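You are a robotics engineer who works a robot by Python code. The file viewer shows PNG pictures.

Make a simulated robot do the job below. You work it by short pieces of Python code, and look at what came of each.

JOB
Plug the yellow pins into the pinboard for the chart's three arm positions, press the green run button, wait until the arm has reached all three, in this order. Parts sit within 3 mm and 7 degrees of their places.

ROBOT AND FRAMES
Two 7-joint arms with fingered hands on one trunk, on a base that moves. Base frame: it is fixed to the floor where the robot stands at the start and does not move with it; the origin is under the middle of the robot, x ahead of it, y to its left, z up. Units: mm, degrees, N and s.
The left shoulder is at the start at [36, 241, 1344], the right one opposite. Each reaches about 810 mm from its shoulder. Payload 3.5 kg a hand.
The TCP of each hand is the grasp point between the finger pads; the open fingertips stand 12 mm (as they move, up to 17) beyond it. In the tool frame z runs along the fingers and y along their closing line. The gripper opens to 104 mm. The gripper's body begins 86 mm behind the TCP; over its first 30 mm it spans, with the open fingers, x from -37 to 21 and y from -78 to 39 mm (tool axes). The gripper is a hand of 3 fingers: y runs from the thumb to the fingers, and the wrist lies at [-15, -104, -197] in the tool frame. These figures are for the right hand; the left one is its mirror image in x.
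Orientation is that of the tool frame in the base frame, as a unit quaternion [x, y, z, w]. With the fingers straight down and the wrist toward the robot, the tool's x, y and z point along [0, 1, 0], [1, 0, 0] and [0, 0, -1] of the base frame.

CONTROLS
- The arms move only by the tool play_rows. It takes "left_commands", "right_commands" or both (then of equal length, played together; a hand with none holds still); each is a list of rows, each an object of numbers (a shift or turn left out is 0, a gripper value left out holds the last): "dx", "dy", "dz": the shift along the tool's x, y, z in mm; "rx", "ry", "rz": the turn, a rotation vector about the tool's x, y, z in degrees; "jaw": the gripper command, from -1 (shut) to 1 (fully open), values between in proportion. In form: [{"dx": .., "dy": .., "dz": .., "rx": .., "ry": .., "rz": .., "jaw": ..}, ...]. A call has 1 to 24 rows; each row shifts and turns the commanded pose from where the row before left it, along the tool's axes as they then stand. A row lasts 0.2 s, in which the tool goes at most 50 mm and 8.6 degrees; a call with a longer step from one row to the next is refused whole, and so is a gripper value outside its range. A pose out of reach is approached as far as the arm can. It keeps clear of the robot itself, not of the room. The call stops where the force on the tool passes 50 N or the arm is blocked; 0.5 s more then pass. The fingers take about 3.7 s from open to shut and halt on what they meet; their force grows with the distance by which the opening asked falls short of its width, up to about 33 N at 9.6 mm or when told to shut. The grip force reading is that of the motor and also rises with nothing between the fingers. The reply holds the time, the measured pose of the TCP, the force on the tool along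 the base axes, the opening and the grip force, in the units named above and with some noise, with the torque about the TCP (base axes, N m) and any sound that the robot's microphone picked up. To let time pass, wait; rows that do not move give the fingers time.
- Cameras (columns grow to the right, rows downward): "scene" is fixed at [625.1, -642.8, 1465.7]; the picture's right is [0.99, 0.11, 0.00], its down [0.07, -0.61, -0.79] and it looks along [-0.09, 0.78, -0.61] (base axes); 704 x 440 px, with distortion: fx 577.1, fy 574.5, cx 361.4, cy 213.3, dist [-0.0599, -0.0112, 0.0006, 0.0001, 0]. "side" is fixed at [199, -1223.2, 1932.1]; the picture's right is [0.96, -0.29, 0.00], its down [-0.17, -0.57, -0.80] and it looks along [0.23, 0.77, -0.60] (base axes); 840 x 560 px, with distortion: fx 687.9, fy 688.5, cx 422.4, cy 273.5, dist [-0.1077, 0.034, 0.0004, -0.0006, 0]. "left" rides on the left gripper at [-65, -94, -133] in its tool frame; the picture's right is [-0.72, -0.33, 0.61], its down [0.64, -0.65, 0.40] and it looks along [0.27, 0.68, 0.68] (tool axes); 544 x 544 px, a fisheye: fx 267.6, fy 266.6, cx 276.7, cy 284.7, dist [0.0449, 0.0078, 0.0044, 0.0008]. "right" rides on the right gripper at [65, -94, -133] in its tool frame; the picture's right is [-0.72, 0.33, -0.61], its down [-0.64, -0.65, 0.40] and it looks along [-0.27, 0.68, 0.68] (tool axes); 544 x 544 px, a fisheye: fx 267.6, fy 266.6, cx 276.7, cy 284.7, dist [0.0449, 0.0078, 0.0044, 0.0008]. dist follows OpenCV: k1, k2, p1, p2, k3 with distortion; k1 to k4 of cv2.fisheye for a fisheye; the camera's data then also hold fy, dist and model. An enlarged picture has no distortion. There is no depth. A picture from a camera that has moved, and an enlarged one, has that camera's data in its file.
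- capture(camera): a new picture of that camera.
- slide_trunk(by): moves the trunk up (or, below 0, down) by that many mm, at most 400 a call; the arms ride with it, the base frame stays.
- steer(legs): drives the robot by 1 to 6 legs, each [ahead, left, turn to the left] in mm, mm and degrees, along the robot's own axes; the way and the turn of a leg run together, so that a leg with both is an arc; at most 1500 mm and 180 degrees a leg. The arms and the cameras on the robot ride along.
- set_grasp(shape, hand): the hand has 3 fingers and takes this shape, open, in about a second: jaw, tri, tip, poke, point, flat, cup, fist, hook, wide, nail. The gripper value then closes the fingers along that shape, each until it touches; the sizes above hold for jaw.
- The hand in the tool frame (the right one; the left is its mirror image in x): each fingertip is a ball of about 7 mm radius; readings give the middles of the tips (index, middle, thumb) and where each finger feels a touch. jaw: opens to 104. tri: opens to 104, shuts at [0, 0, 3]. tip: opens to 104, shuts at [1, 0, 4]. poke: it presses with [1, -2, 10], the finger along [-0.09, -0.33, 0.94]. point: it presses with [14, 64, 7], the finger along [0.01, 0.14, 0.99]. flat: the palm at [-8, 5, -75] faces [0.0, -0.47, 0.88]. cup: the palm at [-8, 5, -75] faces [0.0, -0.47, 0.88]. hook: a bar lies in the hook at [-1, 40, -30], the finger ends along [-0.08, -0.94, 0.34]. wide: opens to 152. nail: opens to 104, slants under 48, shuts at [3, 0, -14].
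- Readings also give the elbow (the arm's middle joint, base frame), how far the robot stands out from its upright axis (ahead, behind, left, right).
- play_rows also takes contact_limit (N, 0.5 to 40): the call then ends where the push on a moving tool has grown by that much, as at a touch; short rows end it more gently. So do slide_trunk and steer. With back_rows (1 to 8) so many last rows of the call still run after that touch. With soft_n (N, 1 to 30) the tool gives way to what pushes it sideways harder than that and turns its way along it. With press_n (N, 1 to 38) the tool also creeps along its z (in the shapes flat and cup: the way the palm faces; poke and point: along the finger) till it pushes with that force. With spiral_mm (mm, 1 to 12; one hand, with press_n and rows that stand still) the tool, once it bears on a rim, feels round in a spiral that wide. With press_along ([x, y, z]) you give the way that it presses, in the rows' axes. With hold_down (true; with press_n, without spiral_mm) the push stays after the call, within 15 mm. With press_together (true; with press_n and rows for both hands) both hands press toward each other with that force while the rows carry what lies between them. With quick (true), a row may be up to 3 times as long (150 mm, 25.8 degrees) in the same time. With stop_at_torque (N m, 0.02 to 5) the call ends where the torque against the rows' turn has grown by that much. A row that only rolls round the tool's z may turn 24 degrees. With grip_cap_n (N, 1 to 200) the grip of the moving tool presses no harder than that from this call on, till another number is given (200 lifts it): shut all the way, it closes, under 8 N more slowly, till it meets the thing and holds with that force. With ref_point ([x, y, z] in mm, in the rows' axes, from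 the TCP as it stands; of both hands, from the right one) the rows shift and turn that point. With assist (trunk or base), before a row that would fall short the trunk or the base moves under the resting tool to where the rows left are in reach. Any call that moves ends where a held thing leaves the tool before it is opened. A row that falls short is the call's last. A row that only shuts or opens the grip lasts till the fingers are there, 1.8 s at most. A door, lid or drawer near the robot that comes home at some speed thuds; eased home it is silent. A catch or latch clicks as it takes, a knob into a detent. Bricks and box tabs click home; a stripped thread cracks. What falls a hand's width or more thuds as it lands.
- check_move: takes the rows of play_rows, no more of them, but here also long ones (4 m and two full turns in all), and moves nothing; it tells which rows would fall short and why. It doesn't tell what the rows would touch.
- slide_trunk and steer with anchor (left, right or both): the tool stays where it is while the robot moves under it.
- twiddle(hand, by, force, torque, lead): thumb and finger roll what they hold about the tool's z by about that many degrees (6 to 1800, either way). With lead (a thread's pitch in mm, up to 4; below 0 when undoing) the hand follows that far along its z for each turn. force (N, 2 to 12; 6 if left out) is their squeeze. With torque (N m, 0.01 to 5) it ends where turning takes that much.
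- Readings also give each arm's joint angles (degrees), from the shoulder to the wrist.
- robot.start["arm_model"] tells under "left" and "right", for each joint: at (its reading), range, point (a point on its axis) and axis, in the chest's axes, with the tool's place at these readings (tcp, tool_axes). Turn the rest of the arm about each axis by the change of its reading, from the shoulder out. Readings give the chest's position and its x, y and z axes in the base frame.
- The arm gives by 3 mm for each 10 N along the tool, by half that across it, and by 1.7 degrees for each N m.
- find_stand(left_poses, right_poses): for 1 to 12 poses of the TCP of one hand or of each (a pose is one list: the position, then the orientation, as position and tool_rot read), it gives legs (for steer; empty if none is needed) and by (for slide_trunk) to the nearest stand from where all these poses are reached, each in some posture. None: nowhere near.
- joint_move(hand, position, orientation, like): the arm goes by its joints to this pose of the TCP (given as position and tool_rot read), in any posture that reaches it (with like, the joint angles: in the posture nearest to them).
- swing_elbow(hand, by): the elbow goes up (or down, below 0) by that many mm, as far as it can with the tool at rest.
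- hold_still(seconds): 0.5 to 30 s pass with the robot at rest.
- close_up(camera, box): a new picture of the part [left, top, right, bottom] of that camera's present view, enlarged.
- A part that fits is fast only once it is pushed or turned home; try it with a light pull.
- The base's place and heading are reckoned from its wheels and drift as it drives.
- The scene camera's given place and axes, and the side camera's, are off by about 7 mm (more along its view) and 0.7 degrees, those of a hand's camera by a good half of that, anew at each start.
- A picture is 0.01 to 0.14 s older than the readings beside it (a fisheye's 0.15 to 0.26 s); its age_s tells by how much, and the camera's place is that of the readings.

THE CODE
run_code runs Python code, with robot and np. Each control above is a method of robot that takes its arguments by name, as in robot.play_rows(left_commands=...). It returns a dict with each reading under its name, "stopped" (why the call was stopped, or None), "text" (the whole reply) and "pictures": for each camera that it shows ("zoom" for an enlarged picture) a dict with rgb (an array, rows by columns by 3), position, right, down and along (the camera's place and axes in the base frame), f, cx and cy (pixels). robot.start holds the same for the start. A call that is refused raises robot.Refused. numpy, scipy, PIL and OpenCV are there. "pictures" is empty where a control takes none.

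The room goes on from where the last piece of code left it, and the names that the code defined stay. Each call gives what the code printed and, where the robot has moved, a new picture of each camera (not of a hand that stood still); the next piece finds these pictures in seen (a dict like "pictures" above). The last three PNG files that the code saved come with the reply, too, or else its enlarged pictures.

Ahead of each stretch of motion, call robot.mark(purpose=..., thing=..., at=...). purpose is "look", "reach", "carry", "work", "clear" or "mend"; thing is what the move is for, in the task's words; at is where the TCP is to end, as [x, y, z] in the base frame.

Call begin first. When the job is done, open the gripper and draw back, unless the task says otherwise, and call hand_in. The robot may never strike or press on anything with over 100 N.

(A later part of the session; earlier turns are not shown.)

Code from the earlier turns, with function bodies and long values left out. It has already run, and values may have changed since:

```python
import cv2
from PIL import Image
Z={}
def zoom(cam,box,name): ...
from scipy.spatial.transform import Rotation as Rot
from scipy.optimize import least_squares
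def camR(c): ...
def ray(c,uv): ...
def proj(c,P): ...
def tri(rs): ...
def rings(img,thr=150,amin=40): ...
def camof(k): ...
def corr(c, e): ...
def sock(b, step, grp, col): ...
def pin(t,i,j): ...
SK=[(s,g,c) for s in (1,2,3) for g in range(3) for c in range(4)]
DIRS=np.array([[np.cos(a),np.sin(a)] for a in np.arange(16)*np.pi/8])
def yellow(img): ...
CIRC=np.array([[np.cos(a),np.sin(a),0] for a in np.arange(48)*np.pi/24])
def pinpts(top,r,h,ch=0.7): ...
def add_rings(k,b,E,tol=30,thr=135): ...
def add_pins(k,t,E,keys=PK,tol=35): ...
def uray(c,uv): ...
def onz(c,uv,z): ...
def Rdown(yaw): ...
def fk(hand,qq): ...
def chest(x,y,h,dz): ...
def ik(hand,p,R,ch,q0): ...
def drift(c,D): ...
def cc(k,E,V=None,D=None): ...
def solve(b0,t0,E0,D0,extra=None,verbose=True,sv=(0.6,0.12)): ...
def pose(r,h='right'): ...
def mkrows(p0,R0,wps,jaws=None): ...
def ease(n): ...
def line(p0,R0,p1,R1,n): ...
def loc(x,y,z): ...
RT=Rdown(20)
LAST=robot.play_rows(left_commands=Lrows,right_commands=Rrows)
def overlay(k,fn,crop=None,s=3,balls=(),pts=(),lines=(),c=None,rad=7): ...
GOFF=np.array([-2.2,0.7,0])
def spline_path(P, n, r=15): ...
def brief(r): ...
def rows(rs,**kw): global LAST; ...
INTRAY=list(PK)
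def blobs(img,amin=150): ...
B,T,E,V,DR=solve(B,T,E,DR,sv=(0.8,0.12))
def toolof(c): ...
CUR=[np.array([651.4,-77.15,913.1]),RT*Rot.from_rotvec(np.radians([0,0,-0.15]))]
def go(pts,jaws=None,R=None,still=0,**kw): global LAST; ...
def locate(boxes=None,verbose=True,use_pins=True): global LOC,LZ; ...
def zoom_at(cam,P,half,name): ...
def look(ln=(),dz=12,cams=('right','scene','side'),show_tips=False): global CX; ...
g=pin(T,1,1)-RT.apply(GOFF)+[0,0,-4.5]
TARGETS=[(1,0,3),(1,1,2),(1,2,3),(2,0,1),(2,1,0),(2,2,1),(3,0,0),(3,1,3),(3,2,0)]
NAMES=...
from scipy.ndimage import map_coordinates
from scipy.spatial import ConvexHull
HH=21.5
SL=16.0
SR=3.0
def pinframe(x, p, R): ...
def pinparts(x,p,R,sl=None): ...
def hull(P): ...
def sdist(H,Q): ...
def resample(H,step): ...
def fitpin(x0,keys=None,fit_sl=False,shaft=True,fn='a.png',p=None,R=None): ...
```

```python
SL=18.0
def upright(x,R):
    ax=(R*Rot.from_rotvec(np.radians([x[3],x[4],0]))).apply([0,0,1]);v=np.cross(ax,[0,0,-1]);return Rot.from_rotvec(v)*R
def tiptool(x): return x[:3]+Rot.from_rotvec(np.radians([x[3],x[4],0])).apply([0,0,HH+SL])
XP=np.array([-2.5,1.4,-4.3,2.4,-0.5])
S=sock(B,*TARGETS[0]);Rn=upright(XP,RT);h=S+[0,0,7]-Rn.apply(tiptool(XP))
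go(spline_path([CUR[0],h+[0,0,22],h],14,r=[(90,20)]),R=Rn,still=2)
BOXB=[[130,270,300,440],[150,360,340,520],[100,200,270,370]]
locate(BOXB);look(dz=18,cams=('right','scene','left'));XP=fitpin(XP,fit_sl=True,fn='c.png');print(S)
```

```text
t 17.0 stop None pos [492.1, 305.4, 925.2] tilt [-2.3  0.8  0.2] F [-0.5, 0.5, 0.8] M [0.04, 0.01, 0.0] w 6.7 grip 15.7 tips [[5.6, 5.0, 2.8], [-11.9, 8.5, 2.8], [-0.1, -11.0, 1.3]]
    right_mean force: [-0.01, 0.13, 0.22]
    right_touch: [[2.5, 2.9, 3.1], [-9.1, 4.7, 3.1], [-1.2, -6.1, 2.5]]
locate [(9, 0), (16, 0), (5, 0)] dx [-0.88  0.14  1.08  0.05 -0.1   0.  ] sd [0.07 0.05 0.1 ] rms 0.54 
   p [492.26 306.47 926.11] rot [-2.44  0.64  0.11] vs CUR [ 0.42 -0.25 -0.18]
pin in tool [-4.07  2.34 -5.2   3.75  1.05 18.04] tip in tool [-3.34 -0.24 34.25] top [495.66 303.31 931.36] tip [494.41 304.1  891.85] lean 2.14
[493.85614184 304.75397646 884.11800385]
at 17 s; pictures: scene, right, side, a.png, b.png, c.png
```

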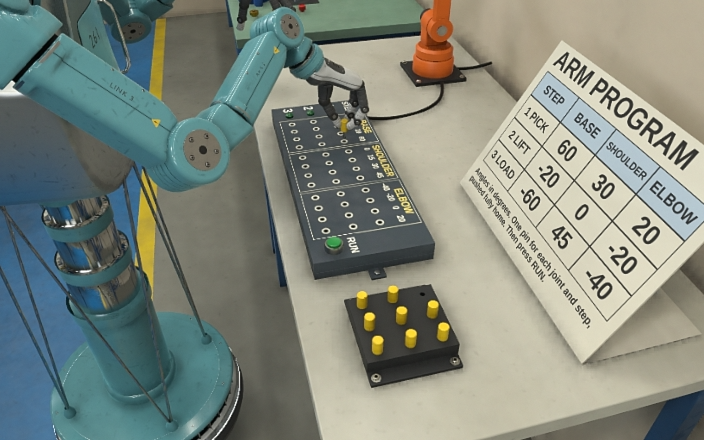

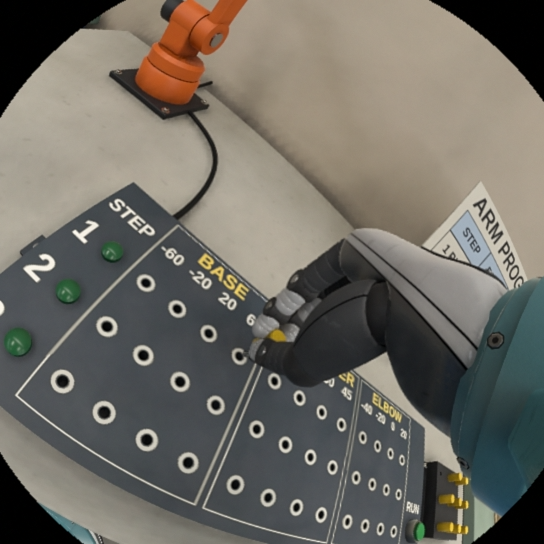

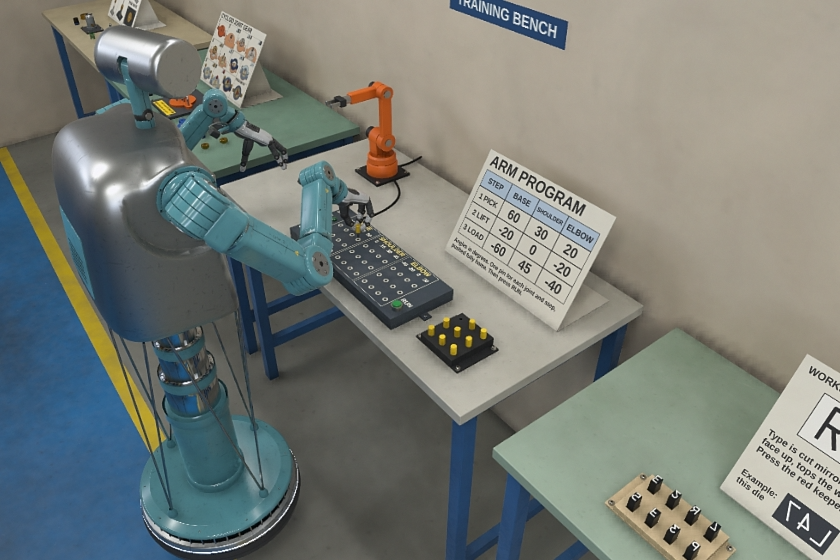

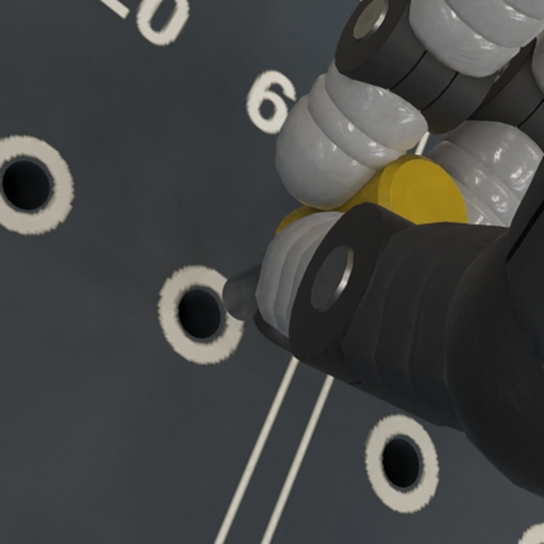

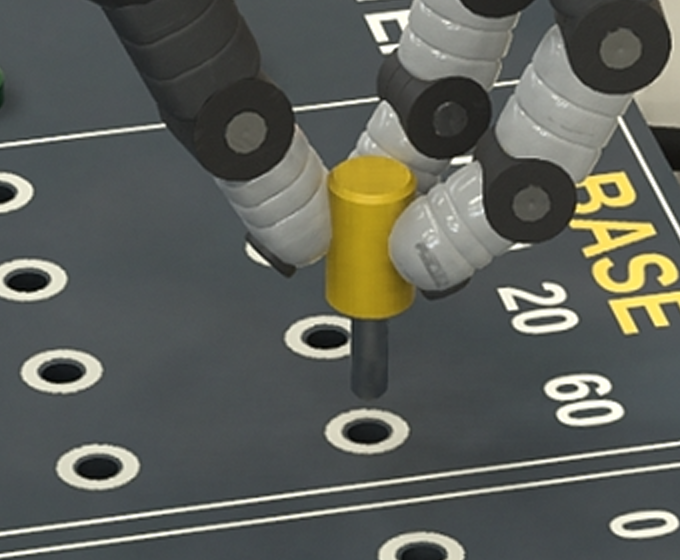

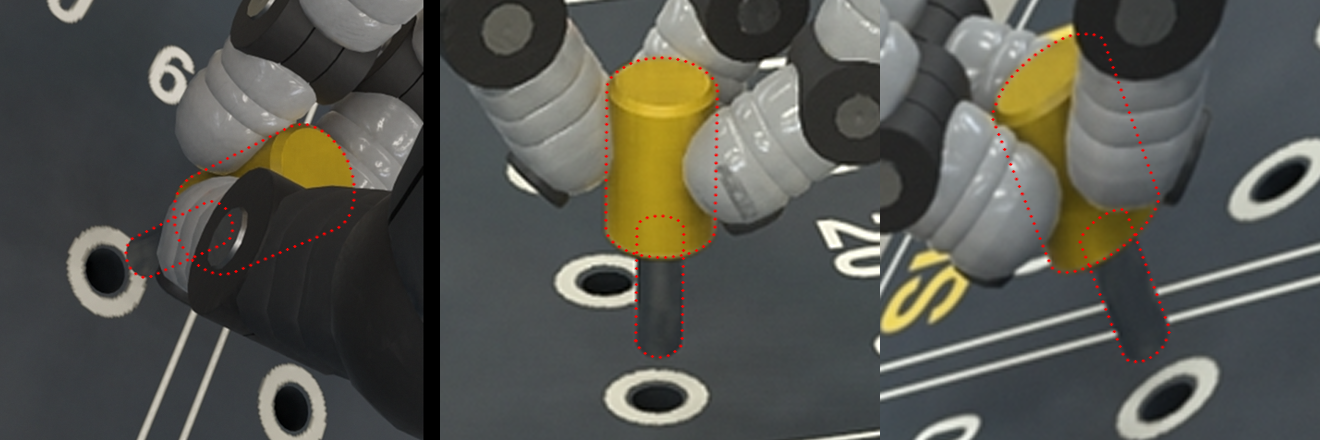

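```python
def go2(wps,jaws=None,still=0,**kw):
    global LAST
    LAST=robot.play_rows(right_commands=mkrows(CUR[0],CUR[1],wps,jaws)+[{'dx':0}]*still,**kw);brief(LAST)
    CUR[:]=pose(LAST) if LAST['stopped'] else (np.array(wps[-1][0]),wps[-1][1])
    return LAST
CUR[:]=LOC['p'],LOC['R']
Rn=upright(XP,CUR[1]);at=lambda d:S+[0,0,d]-Rn.apply(tiptool(XP))
go2([(at(d),Rn) for d in (5,3,1,-1,-4,-7,-10,-13,-15.5,-18)],still=2,contact_limit=6)
locate(BOXB);look(dz=18,cams=('right','scene','left'));XP2=fitpin(XP,shaft=False,fn='c.png');print(S,at(-18))
```

```text
t 19.5 stop None pos [491.9, 308.2, 900.3] tilt [-3.5 -1.2  0.1] F [-0.8, -0.9, 2.3] M [-0.01, 0.01, -0.02] w 7.3 grip 16.0 tips [[5.6, 5.0, 2.8], [-11.1, 8.3, 2.8], [-0.1, -11.0, 1.3]]
    right_mean force: [-0.09, -0.41, 2.08]
    right_touch: [[1.7, 3.3, 3.1], [-8.3, 5.7, 2.7], [-0.9, -5.2, 2.0]]
locate [(6, 0), (12, 0), (5, 0)] dx [ 0.1   0.52  0.33  0.12 -0.13  0.11] sd [0.05 0.04 0.1 ] rms 0.65 
   p [491.09 307.84 899.99] rot [-3.6  -1.13  0.07] vs CUR [ 0.47  0.04 -0.21]
pin in tool [-3.41  2.08 -5.61  3.33  0.36 18.  ] tip in tool [-3.17 -0.22 33.82] top [493.84 305.33 905.79] tip [494.19 304.89 866.29] lean 0.82
[493.85614184 304.75397646 884.11800385] [490.62604811 307.80670553 900.20366713]
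at 20 s; pictures: scene, right, side, a.png, b.png, c.png
```

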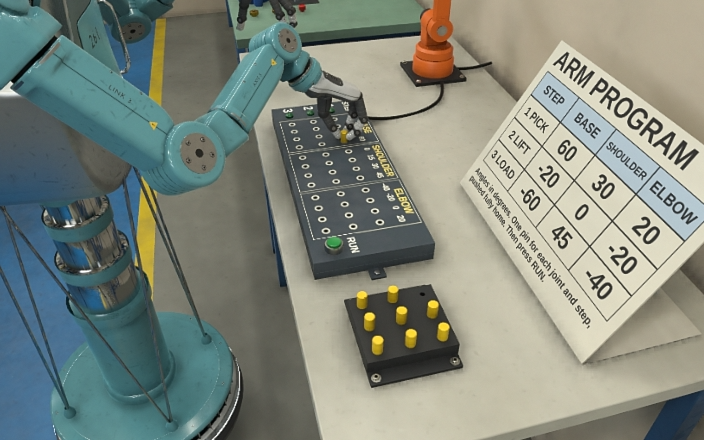

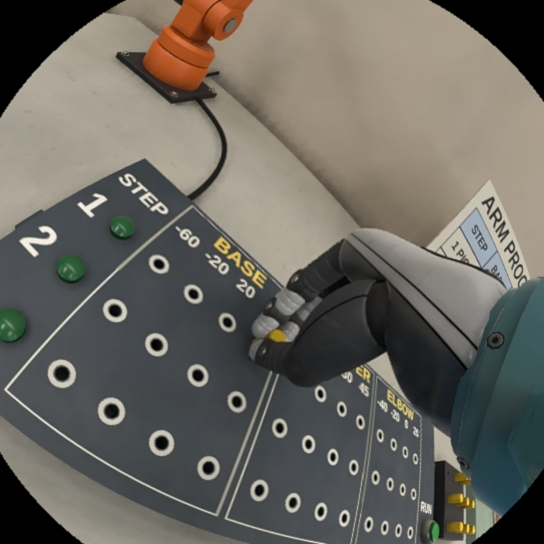

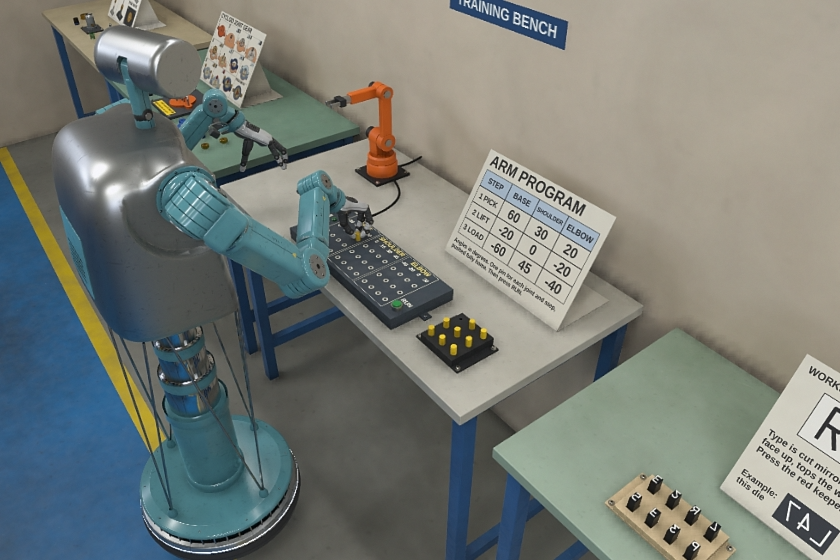

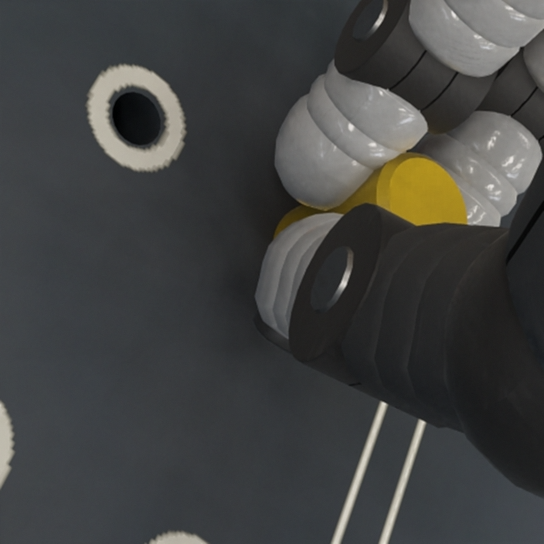

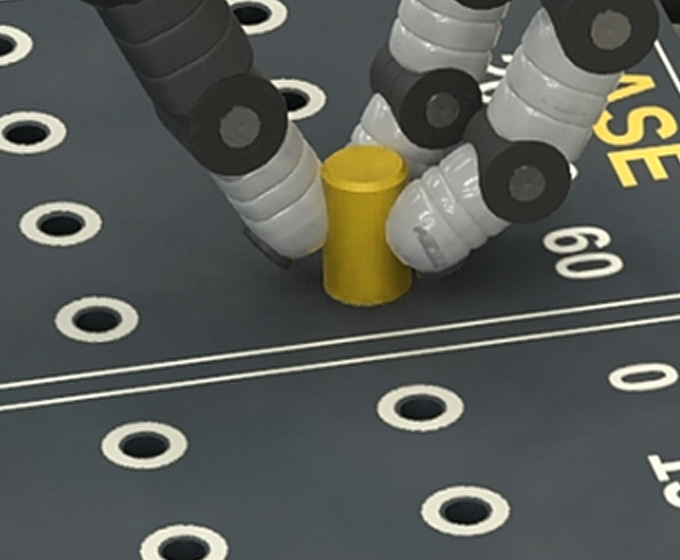

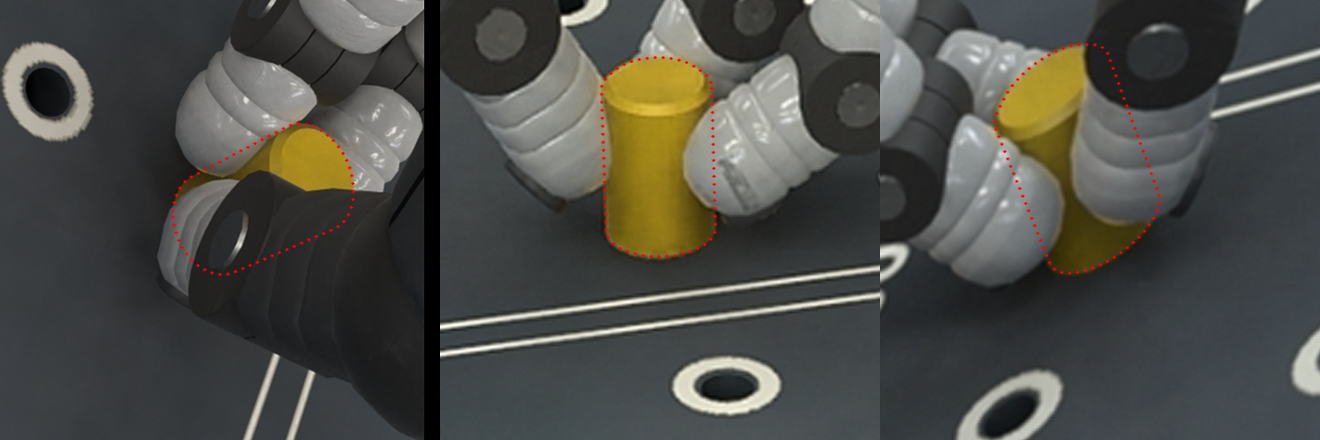

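```python
robot.mark(purpose='work',thing='yellow pin pushed fully home, '+NAMES[0],at=at(-18).tolist())
go([at(-19.5),at(-21)],still=2,contact_limit=12)
locate(BOXB);look(dz=18,cams=('right','scene','left'));XP2=fitpin(XP2,shaft=False,fn='c.png')
```

```text
t 20.5 stop None pos [492.1, 308.4, 900.0] tilt [-3.9 -1.   0.1] F [-2.0, -1.4, 7.6] M [0.0, -0.01, -0.03] w 7.0 grip 15.7 tips [[6.7, 4.3, 2.9], [-11.1, 8.3, 2.8], [-0.1, -11.0, 1.3]]
    right_mean force: [-0.64, -1.54, 7.06]
    right_touch: [[2.5, 2.5, 3.2], [-8.3, 5.9, 3.2], [-0.9, -5.8, 1.8]]
locate [(6, 0), (12, 0), (5, 0)] dx [ 0.09 -0.91 -0.15 -0.01 -0.03  0.05] sd [0.05 0.04 0.09] rms 0.67 
   p [491.37 308.06 899.68] rot [-3.95 -1.14  0.02] vs CUR [0.74 0.25 2.47]
pin in tool [-3.42  2.05 -6.08  3.81  0.31 18.  ] tip in tool [-3.21 -0.57 33.33] top [494.02 305.51 905.95] tip [494.31 305.01 866.46] lean 0.84
at 21 s; pictures: scene, side, a.png, b.png, c.png
```

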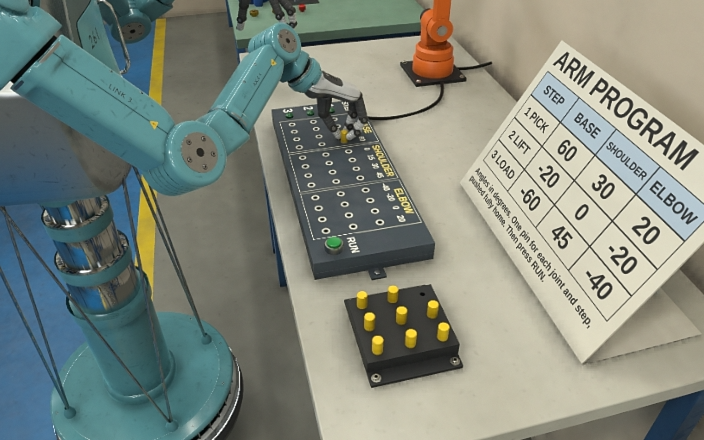

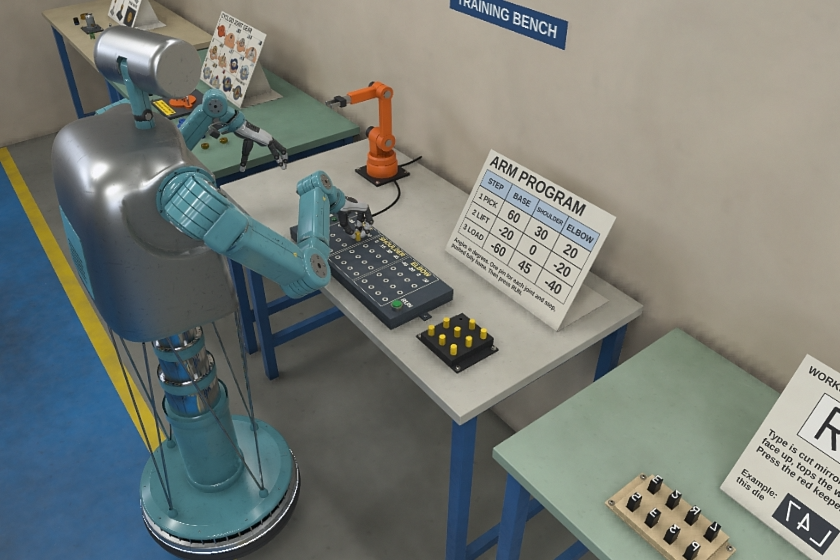

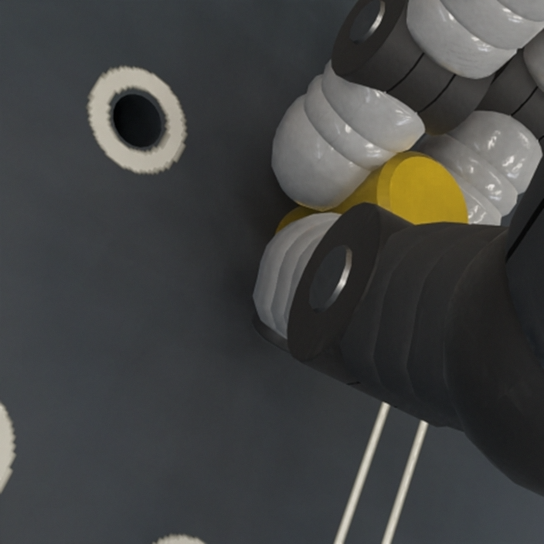

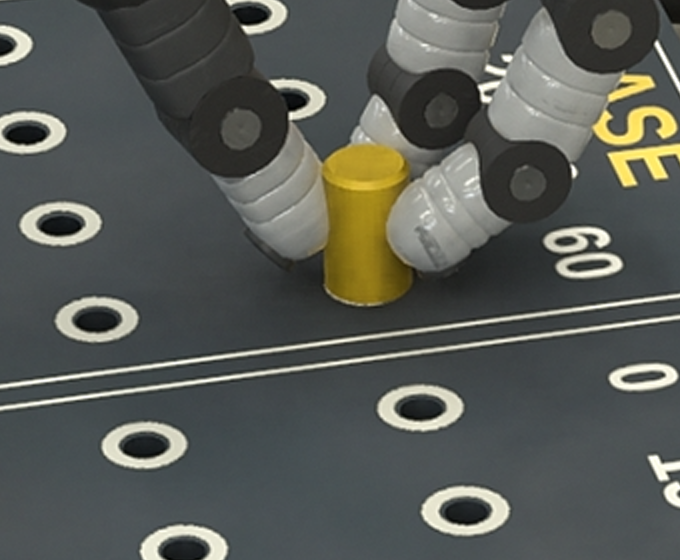

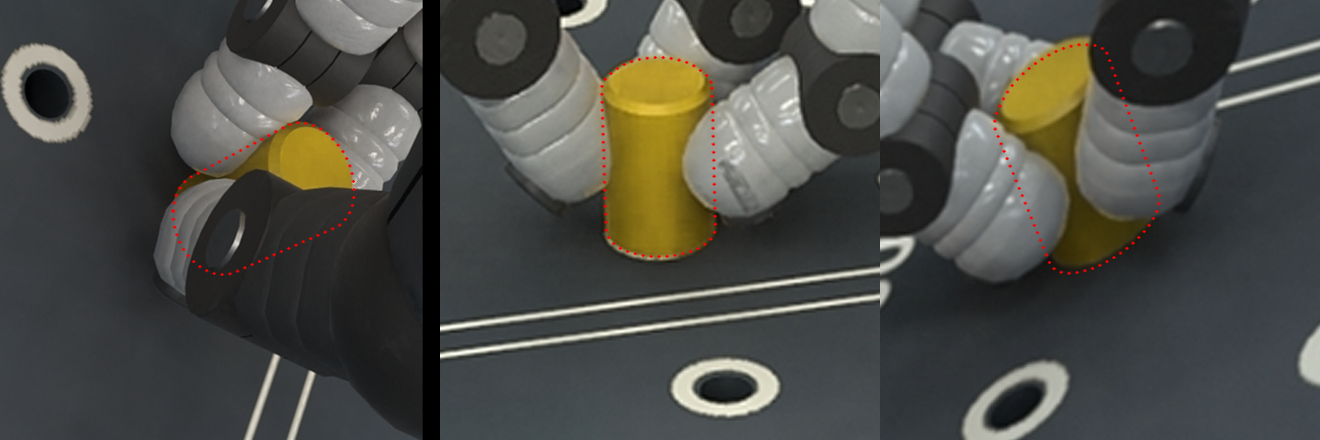

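```python
LEFT0=cc('l2_board',E,V)
def left_cam():
    # the parked left camera, located on the board's rings
    z=robot.close_up(camera='left',box=[335,70,480,200])['pictures']['zoom']
    c=dict(z);c.update({a:LEFT0[a] for a in('position','right','down','along')})
    SP=np.array([sock(B,*s) for s in SK]);P=proj(c,SP);o=[]
    for r in rings(z['rgb'],thr=125,amin=25):
        d=np.linalg.norm(P-r[:2],axis=1);i=np.argmin(d)
        if d[i]<7: o.append((SP[i],r[:2]))
    if not o: return c
    s=least_squares(lambda e:np.r_[e[:3]/0.7,e[3:]/0.1,(proj(corr(c,e),[a for a,_ in o])-[u for _,u in o]).ravel()/0.3],np.zeros(6),loss='soft_l1')
    return corr(c,s.x)
_za=zoom_at
def zoom_at(cam,P,half,name):
    if cam!='left': return _za(cam,P,half,name)
    L=left_cam();c=_za(cam,P,half,name);c.update({a:L[a] for a in('position','right','down','along')});return c
go([at(-19),at(-17.6)],still=3)
locate(BOXB);look(dz=18,cams=('right','scene','left'));XP2=fitpin(XP2,shaft=False,fn='c.png')
```

```text
t 21.6 stop None pos [492.0, 308.0, 900.4] tilt [-3.7 -1.2  0.1] F [0.5, 0.2, 2.1] M [0.0, 0.03, -0.01] w 6.5 grip 16.1 tips [[7.2, 4.7, 2.9], [-11.1, 8.3, 2.8], [0.7, -11.1, 2.4]]
    right_mean force: [-0.08, 0.42, 2.24]
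    right_touch: [[3.1, 2.3, 3.6], [-7.4, 6.0, 2.6], [-1.2, -6.0, 1.9]]
locate [(6, 0), (12, 0), (5, 0)] dx [ 0.23  0.07  1.45  0.03 -0.11  0.16] sd [0.05 0.04 0.1 ] rms 0.66 
   p [491.22 307.61 900.08] rot [-3.77 -1.11  0.  ] vs CUR [ 0.59 -0.2  -0.52]
pin in tool [-3.05  2.12 -5.55  3.49  0.2  18.  ] tip in tool [-2.91 -0.29 33.88] top [493.86 305.44 905.82] tip [494.26 304.92 866.32] lean 0.95
at 22 s; pictures: scene, side, a.png, b.png, c.png
```

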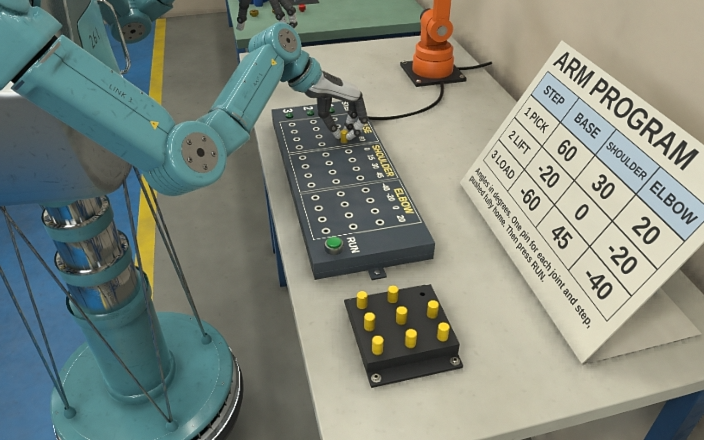

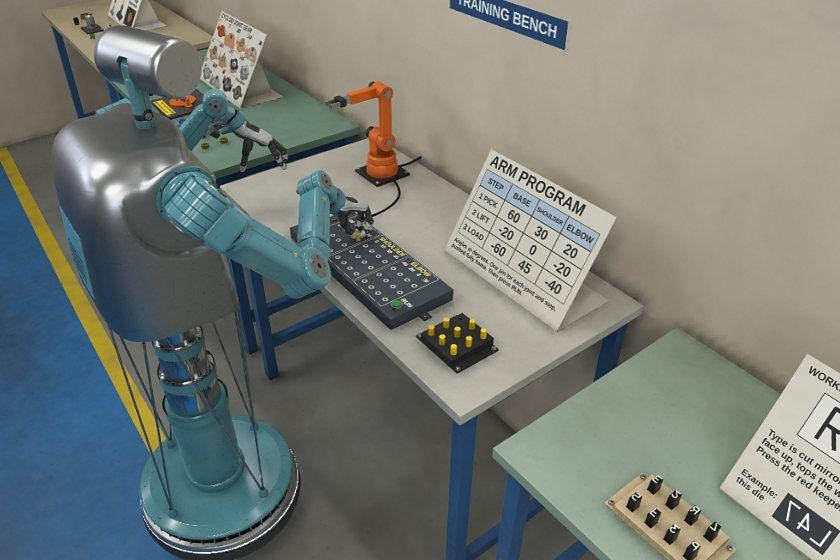

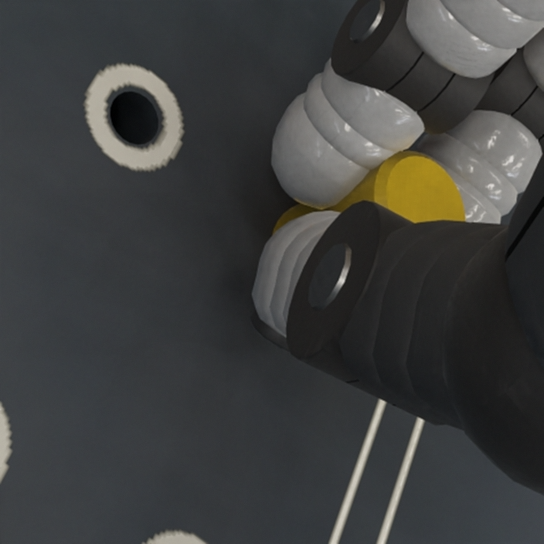

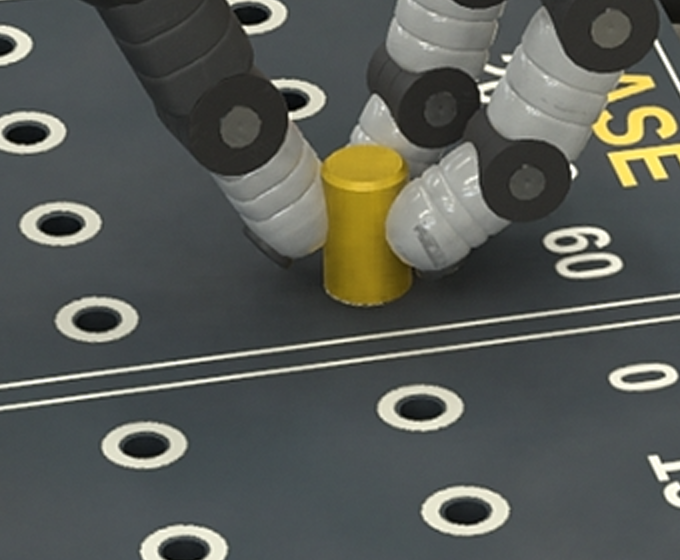

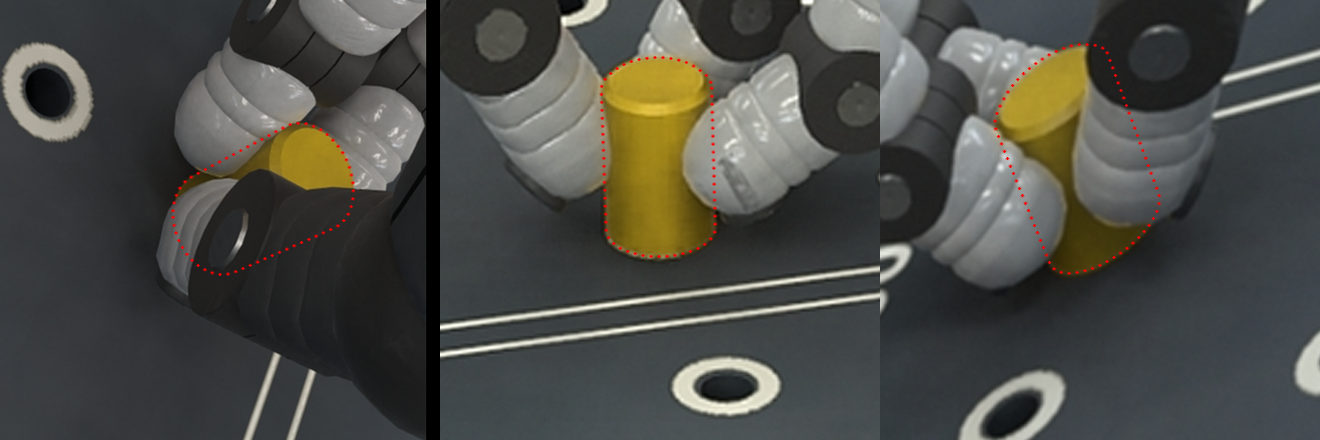

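```python
go([at(-14.8)],still=3)
locate(BOXB);look(dz=18,cams=('right','scene','left'));XP2=fitpin(XP2,shaft=False,fn='c.png')
```

```text
t 22.5 stop None pos [491.4, 307.5, 902.7] tilt [-3.7 -1.1  0.1] F [-0.5, 0.8, 0.4] M [0.04, 0.03, 0.03] w 6.6 grip 16.0 tips [[7.2, 4.7, 2.9], [-11.1, 8.3, 2.8], [0.7, -11.1, 2.4]]
    right_mean force: [-0.11, 0.5, -0.06]
    right_touch: [[2.8, 2.9, 3.0], [-8.3, 5.7, 2.9], [-0.9, -6.5, 1.7]]
locate [(6, 0), (12, 0), (5, 0)] dx [-0.32  0.42  1.1   0.1  -0.12  0.01] sd [0.05 0.04 0.1 ] rms 0.64 
   p [490.84 307.14 902.14] rot [-3.69 -1.14  0.06] vs CUR [ 0.22 -0.67 -1.26]
pin in tool [-3.12  2.23 -5.1   3.54  0.02 18.  ] tip in tool [-3.11 -0.21 34.33] top [493.65 304.95 907.43] tip [494.01 304.26 867.94] lean 1.13
at 23 s; pictures: scene, side, a.png, b.png, c.png
```

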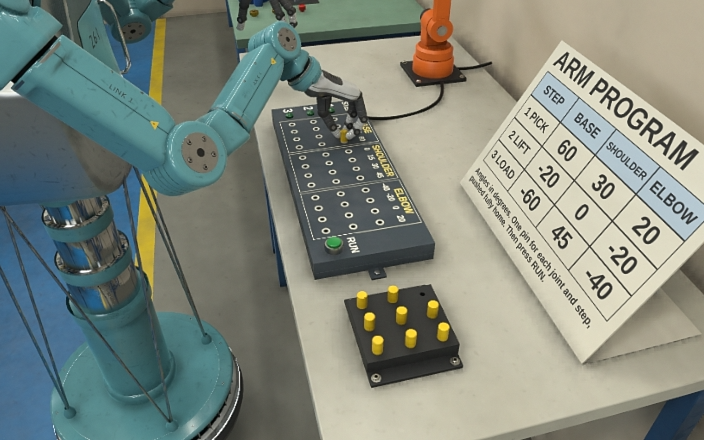

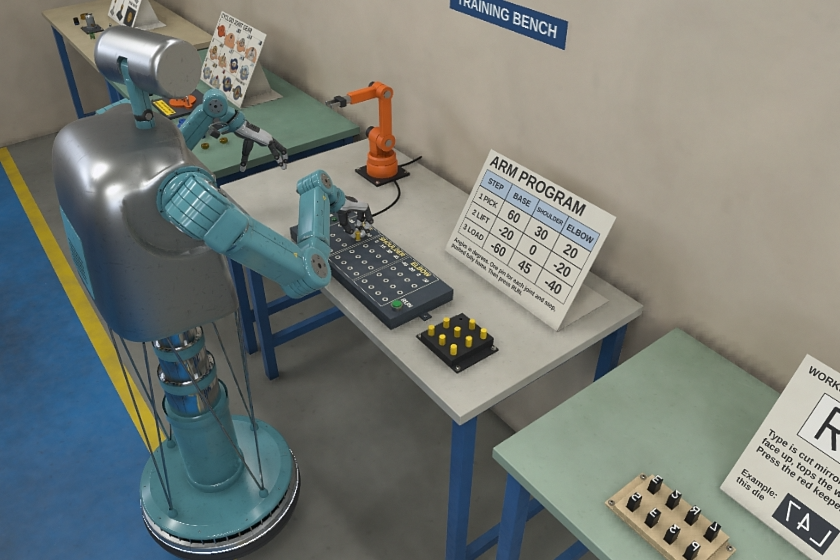

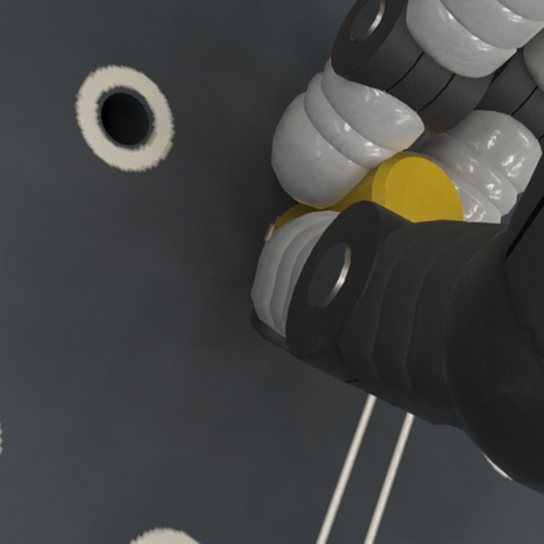

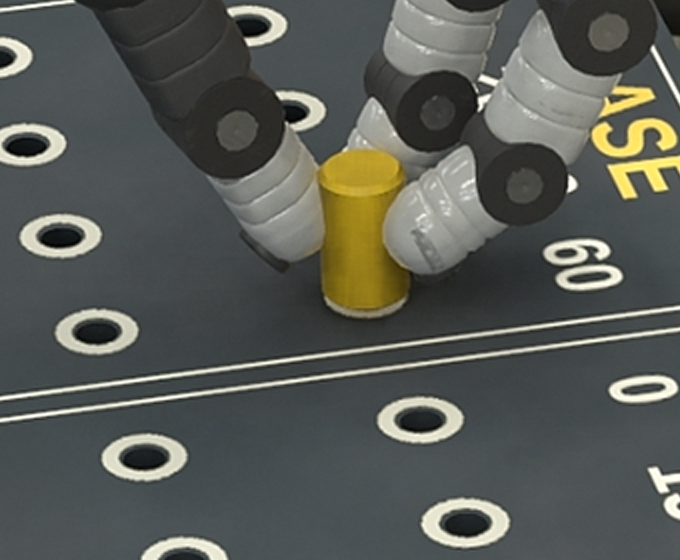

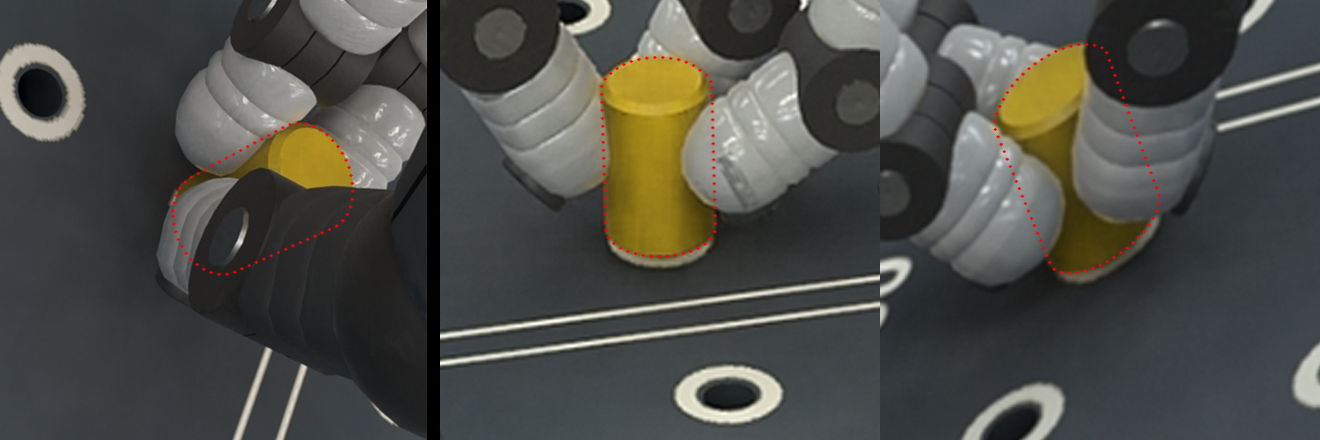

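```python
go([at(-18),at(-21),at(-23.5),at(-25.5)],still=2,contact_limit=18)
locate(BOXB);look(dz=18,cams=('right','scene','left'));XP2=fitpin(XP2,shaft=False,fn='d.png')
if not LAST['stopped']:
    go([at(-22),at(-18),at(-15.3)],still=3)
    locate(BOXB);look(dz=18,cams=('right','scene','left'));XP2=fitpin(XP2,shaft=False,fn='c.png')
    Image.open('d.png').save('e.png')
```

```text
t 23.9 stop None pos [492.3, 306.7, 898.5] tilt [-4.1 -0.9  0.1] F [-2.2, -2.1, 15.2] M [0.01, 0.06, -0.03] w 6.9 grip 15.8 tips [[7.3, 4.2, 3.3], [-11.1, 8.3, 2.8], [0.7, -11.1, 2.4]]
    right_mean force: [-1.61, -2.59, 14.07]
    right_touch: [[3.0, 3.5, 3.1], [-8.1, 6.3, 3.7], [-1.0, -5.5, 2.6]]
locate [(6, 0), (12, 0), (5, 0)] dx [ 0.18 -0.78  0.43 -0.06 -0.1   0.06] sd [0.05 0.04 0.09] rms 0.65 
   p [491.55 307.42 899.  ] rot [-4.14 -0.94  0.04] vs CUR [ 0.92 -0.39  6.29]
pin in tool [-3.21  2.05 -6.53  4.25  0.29 18.  ] tip in tool [-3.01 -0.87 32.86] top [494.09 305.05 905.71] tip [494.17 304.6  866.21] lean 0.65
t 25.2 stop None pos [491.8, 306.5, 901.4] tilt [-3.7 -1.1  0.1] F [-1.4, 0.3, 0.0] M [-0.01, 0.03, 0.01] w 6.9 grip 16.1 tips [[6.7, 4.8, 2.1], [-11.1, 8.3, 2.8], [0.7, -11.1, 2.4]]
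    right_mean force: [-0.25, 0.01, -0.04]
    right_touch: [[3.2, 2.3, 3.2], [-7.8, 6.5, 2.8], [-0.8, -5.9, 1.9]]
locate [(6, 0), (12, 0), (5, 0)] dx [-0.14  0.3   0.98 -0.04 -0.03  0.04] sd [0.05 0.04 0.1 ] rms 0.64 
   p [491.52 307.39 901.95] rot [-3.71 -1.12  0.07] vs CUR [ 0.9  -0.41 -0.95]
pin in tool [-3.02  2.02 -5.46  3.46 -0.27 18.  ] tip in tool [-3.2  -0.36 33.97] top [494.08 305.23 907.59] tip [494.57 304.39 868.1 ] lean 1.41
at 25 s; pictures: scene, side, b.png, c.png, e.png
```

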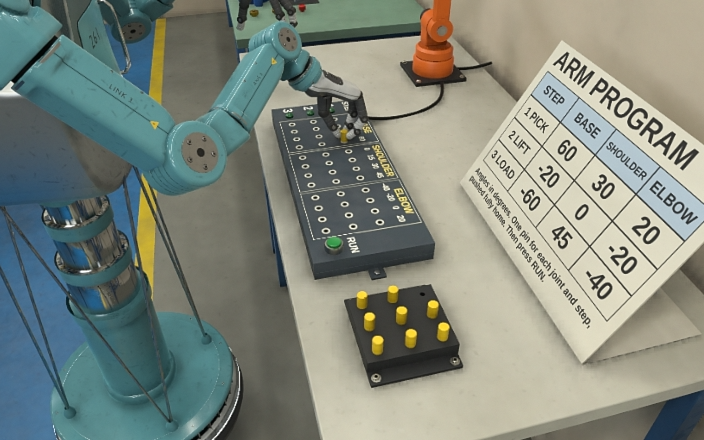

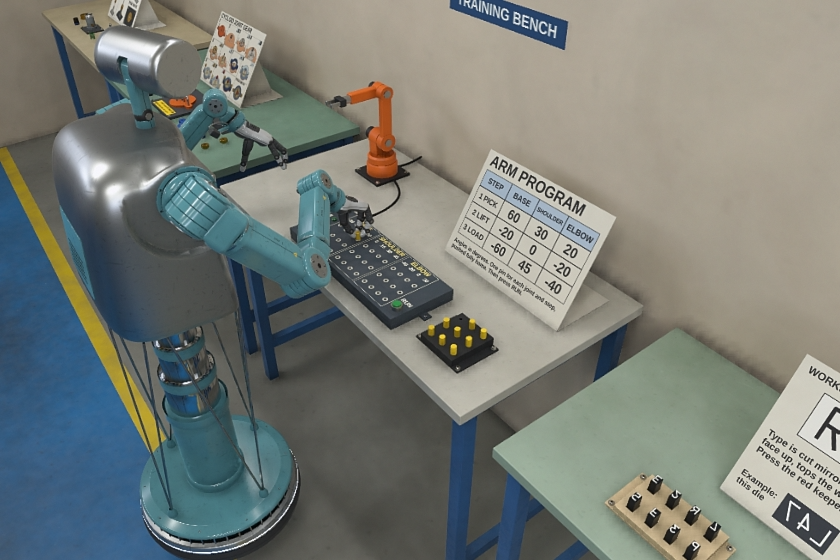

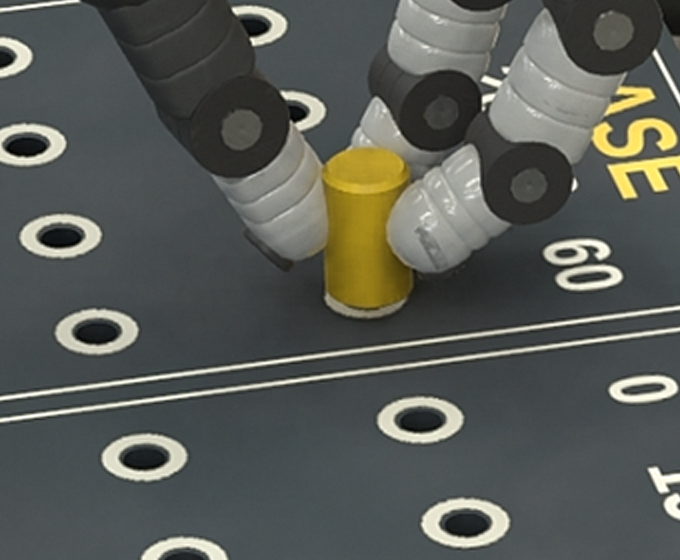

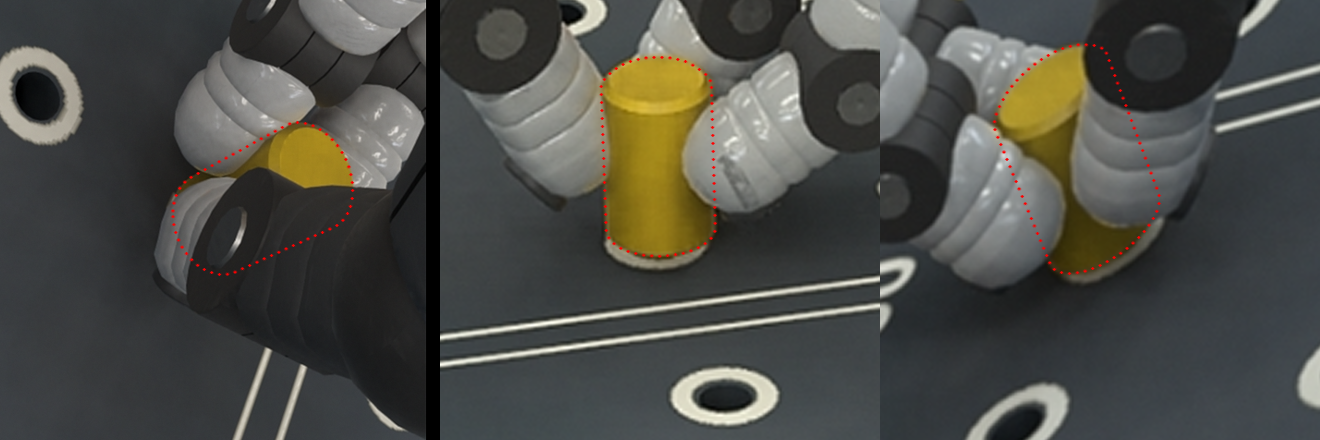

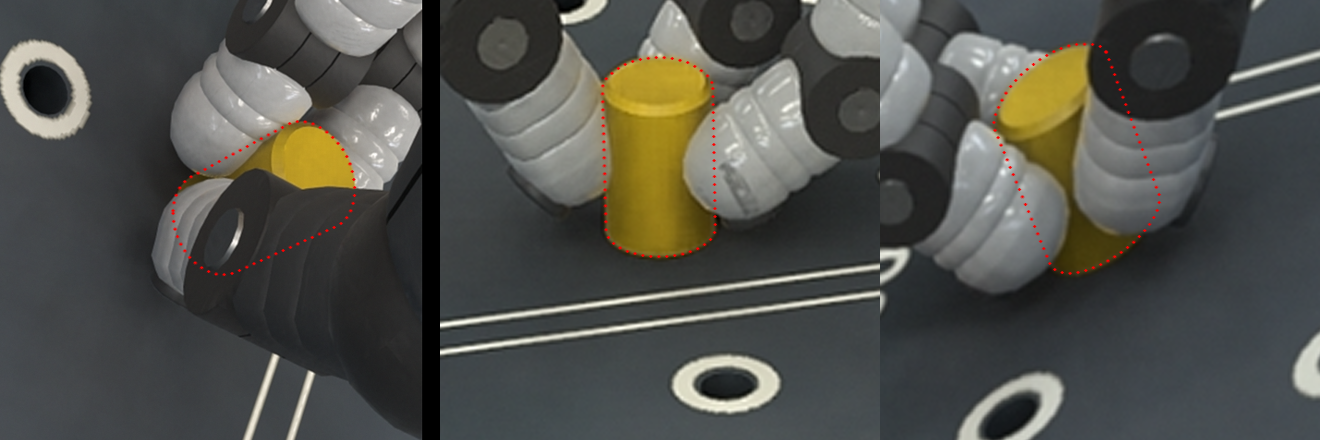

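```python
go([at(-17.5),at(-19)])
JOPEN=26/52-1
PICKS=[(1,1),(1,0),(1,-1),(0,1),(0,0),(0,-1),(-1,1),(-1,0),(-1,-1)]
def release(n):
    robot.mark(purpose='clear',thing='yellow pin, '+NAMES[n],at=(CUR[0]+[0,0,35]).tolist())
    rows([{'jaw':JOPEN},{'dx':0}])
    locate(BOXB);CUR[:]=LOC['p'],LOC['R']
    look(dz=18,cams=('right','scene','left'))
    x0=np.r_[LOC['R'].inv().apply(sock(B,*TARGETS[n])+[0,0,HH]-LOC['p']),np.degrees((LOC['R'].inv()*RT).as_rotvec())[:2]]
    return fitpin(x0,shaft=False,fn='d.png')
def reach(n):
    global g
    g=pin(T,*PICKS[n])-RT.apply(GOFF)+[0,0,-4.0]
    robot.mark(purpose='reach',thing='yellow pin',at=g.tolist())
    p=CUR[0];d=np.linalg.norm((g-p)[:2])
    pts=spline_path([p,[p[0],p[1],945],[g[0],g[1],943],g+[0,0,20]],int(9+d/45),r=[(24,50),(60,24)])
    go(pts,R=RT,still=2)
    locate();print('pin in tool',LOC['R'].inv().apply(pin(T,*PICKS[n])-LOC['p']).round(2))
release(0)
if LAST['right_gripper_width']>20:
    reach(1);look();Image.open('d.png').save('c.png')
```

```text
t 25.8 stop None pos [492.0, 307.1, 899.6] tilt [-3.7 -1.1  0.1] F [-0.8, -0.3, 2.5] M [-0.03, 0.01, 0.01] w 6.9 grip 16.6 tips [[6.4, 3.4, 2.5], [-11.1, 8.3, 2.8], [0.7, -11.1, 2.4]]
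    right_touch: [[3.0, 2.2, 2.8], [-7.2, 5.2, 2.7], [-0.2, -6.0, 1.9]]
t 27.3 stop None pos [490.9, 309.2, 897.8] tilt [-3.6 -1.1  0.1] F [-0.3, -0.7, -0.1] M [-0.02, -0.03, 0.0] w 24.7 grip 0.1 tips [[5.5, 20.1, 4.4], [-10.6, 20.7, 2.3], [0.4, -20.7, 3.3]]
    right_mean force: [-0.2, -0.38, 1.12]
locate [(6, 0), (11, 0), (5, 0)] dx [-0.33  0.39  0.74 -0.   -0.05  0.02] sd [0.05 0.04 0.1 ] rms 0.65 
   p [491.6  308.61 898.31] rot [-3.69 -1.15  0.06] vs CUR [ 0.98  0.81 -0.9 ]
pin in tool [-4.69  1.33 -7.27  3.85  1.13 18.  ] tip in tool [-3.92 -1.32 32.13] top [493.96 304.63 905.74] tip [493.87 304.58 866.24] lean 0.15
t 31.6 stop None pos [666.3, -115.2, 914.4] tilt [-0.1 -0.2  0.2] F [0.2, -0.3, -0.3] M [-0.01, 0.0, -0.03] w 24.9 grip 0.1 tips [[5.5, 20.1, 4.4], [-10.6, 20.7, 2.3], [0.4, -20.7, 3.3]]
    right_mean force: [-0.42, 0.09, -0.06]
locate [(0, 2), (0, 4), (0, 1), (0, 3)] dx [-0.81 -0.4   1.87 -0.13 -0.02  0.03] sd [0.09 0.1  0.21] rms 0.1 
   p [ 665.57 -115.6   915.39] rot [-0.1  -0.32  0.16] vs CUR [-0.47 -1.31  1.88]
pin in tool [-1.03  1.56 17.89]
at 32 s; pictures: scene, right, side, a.png, b.png, c.png
```

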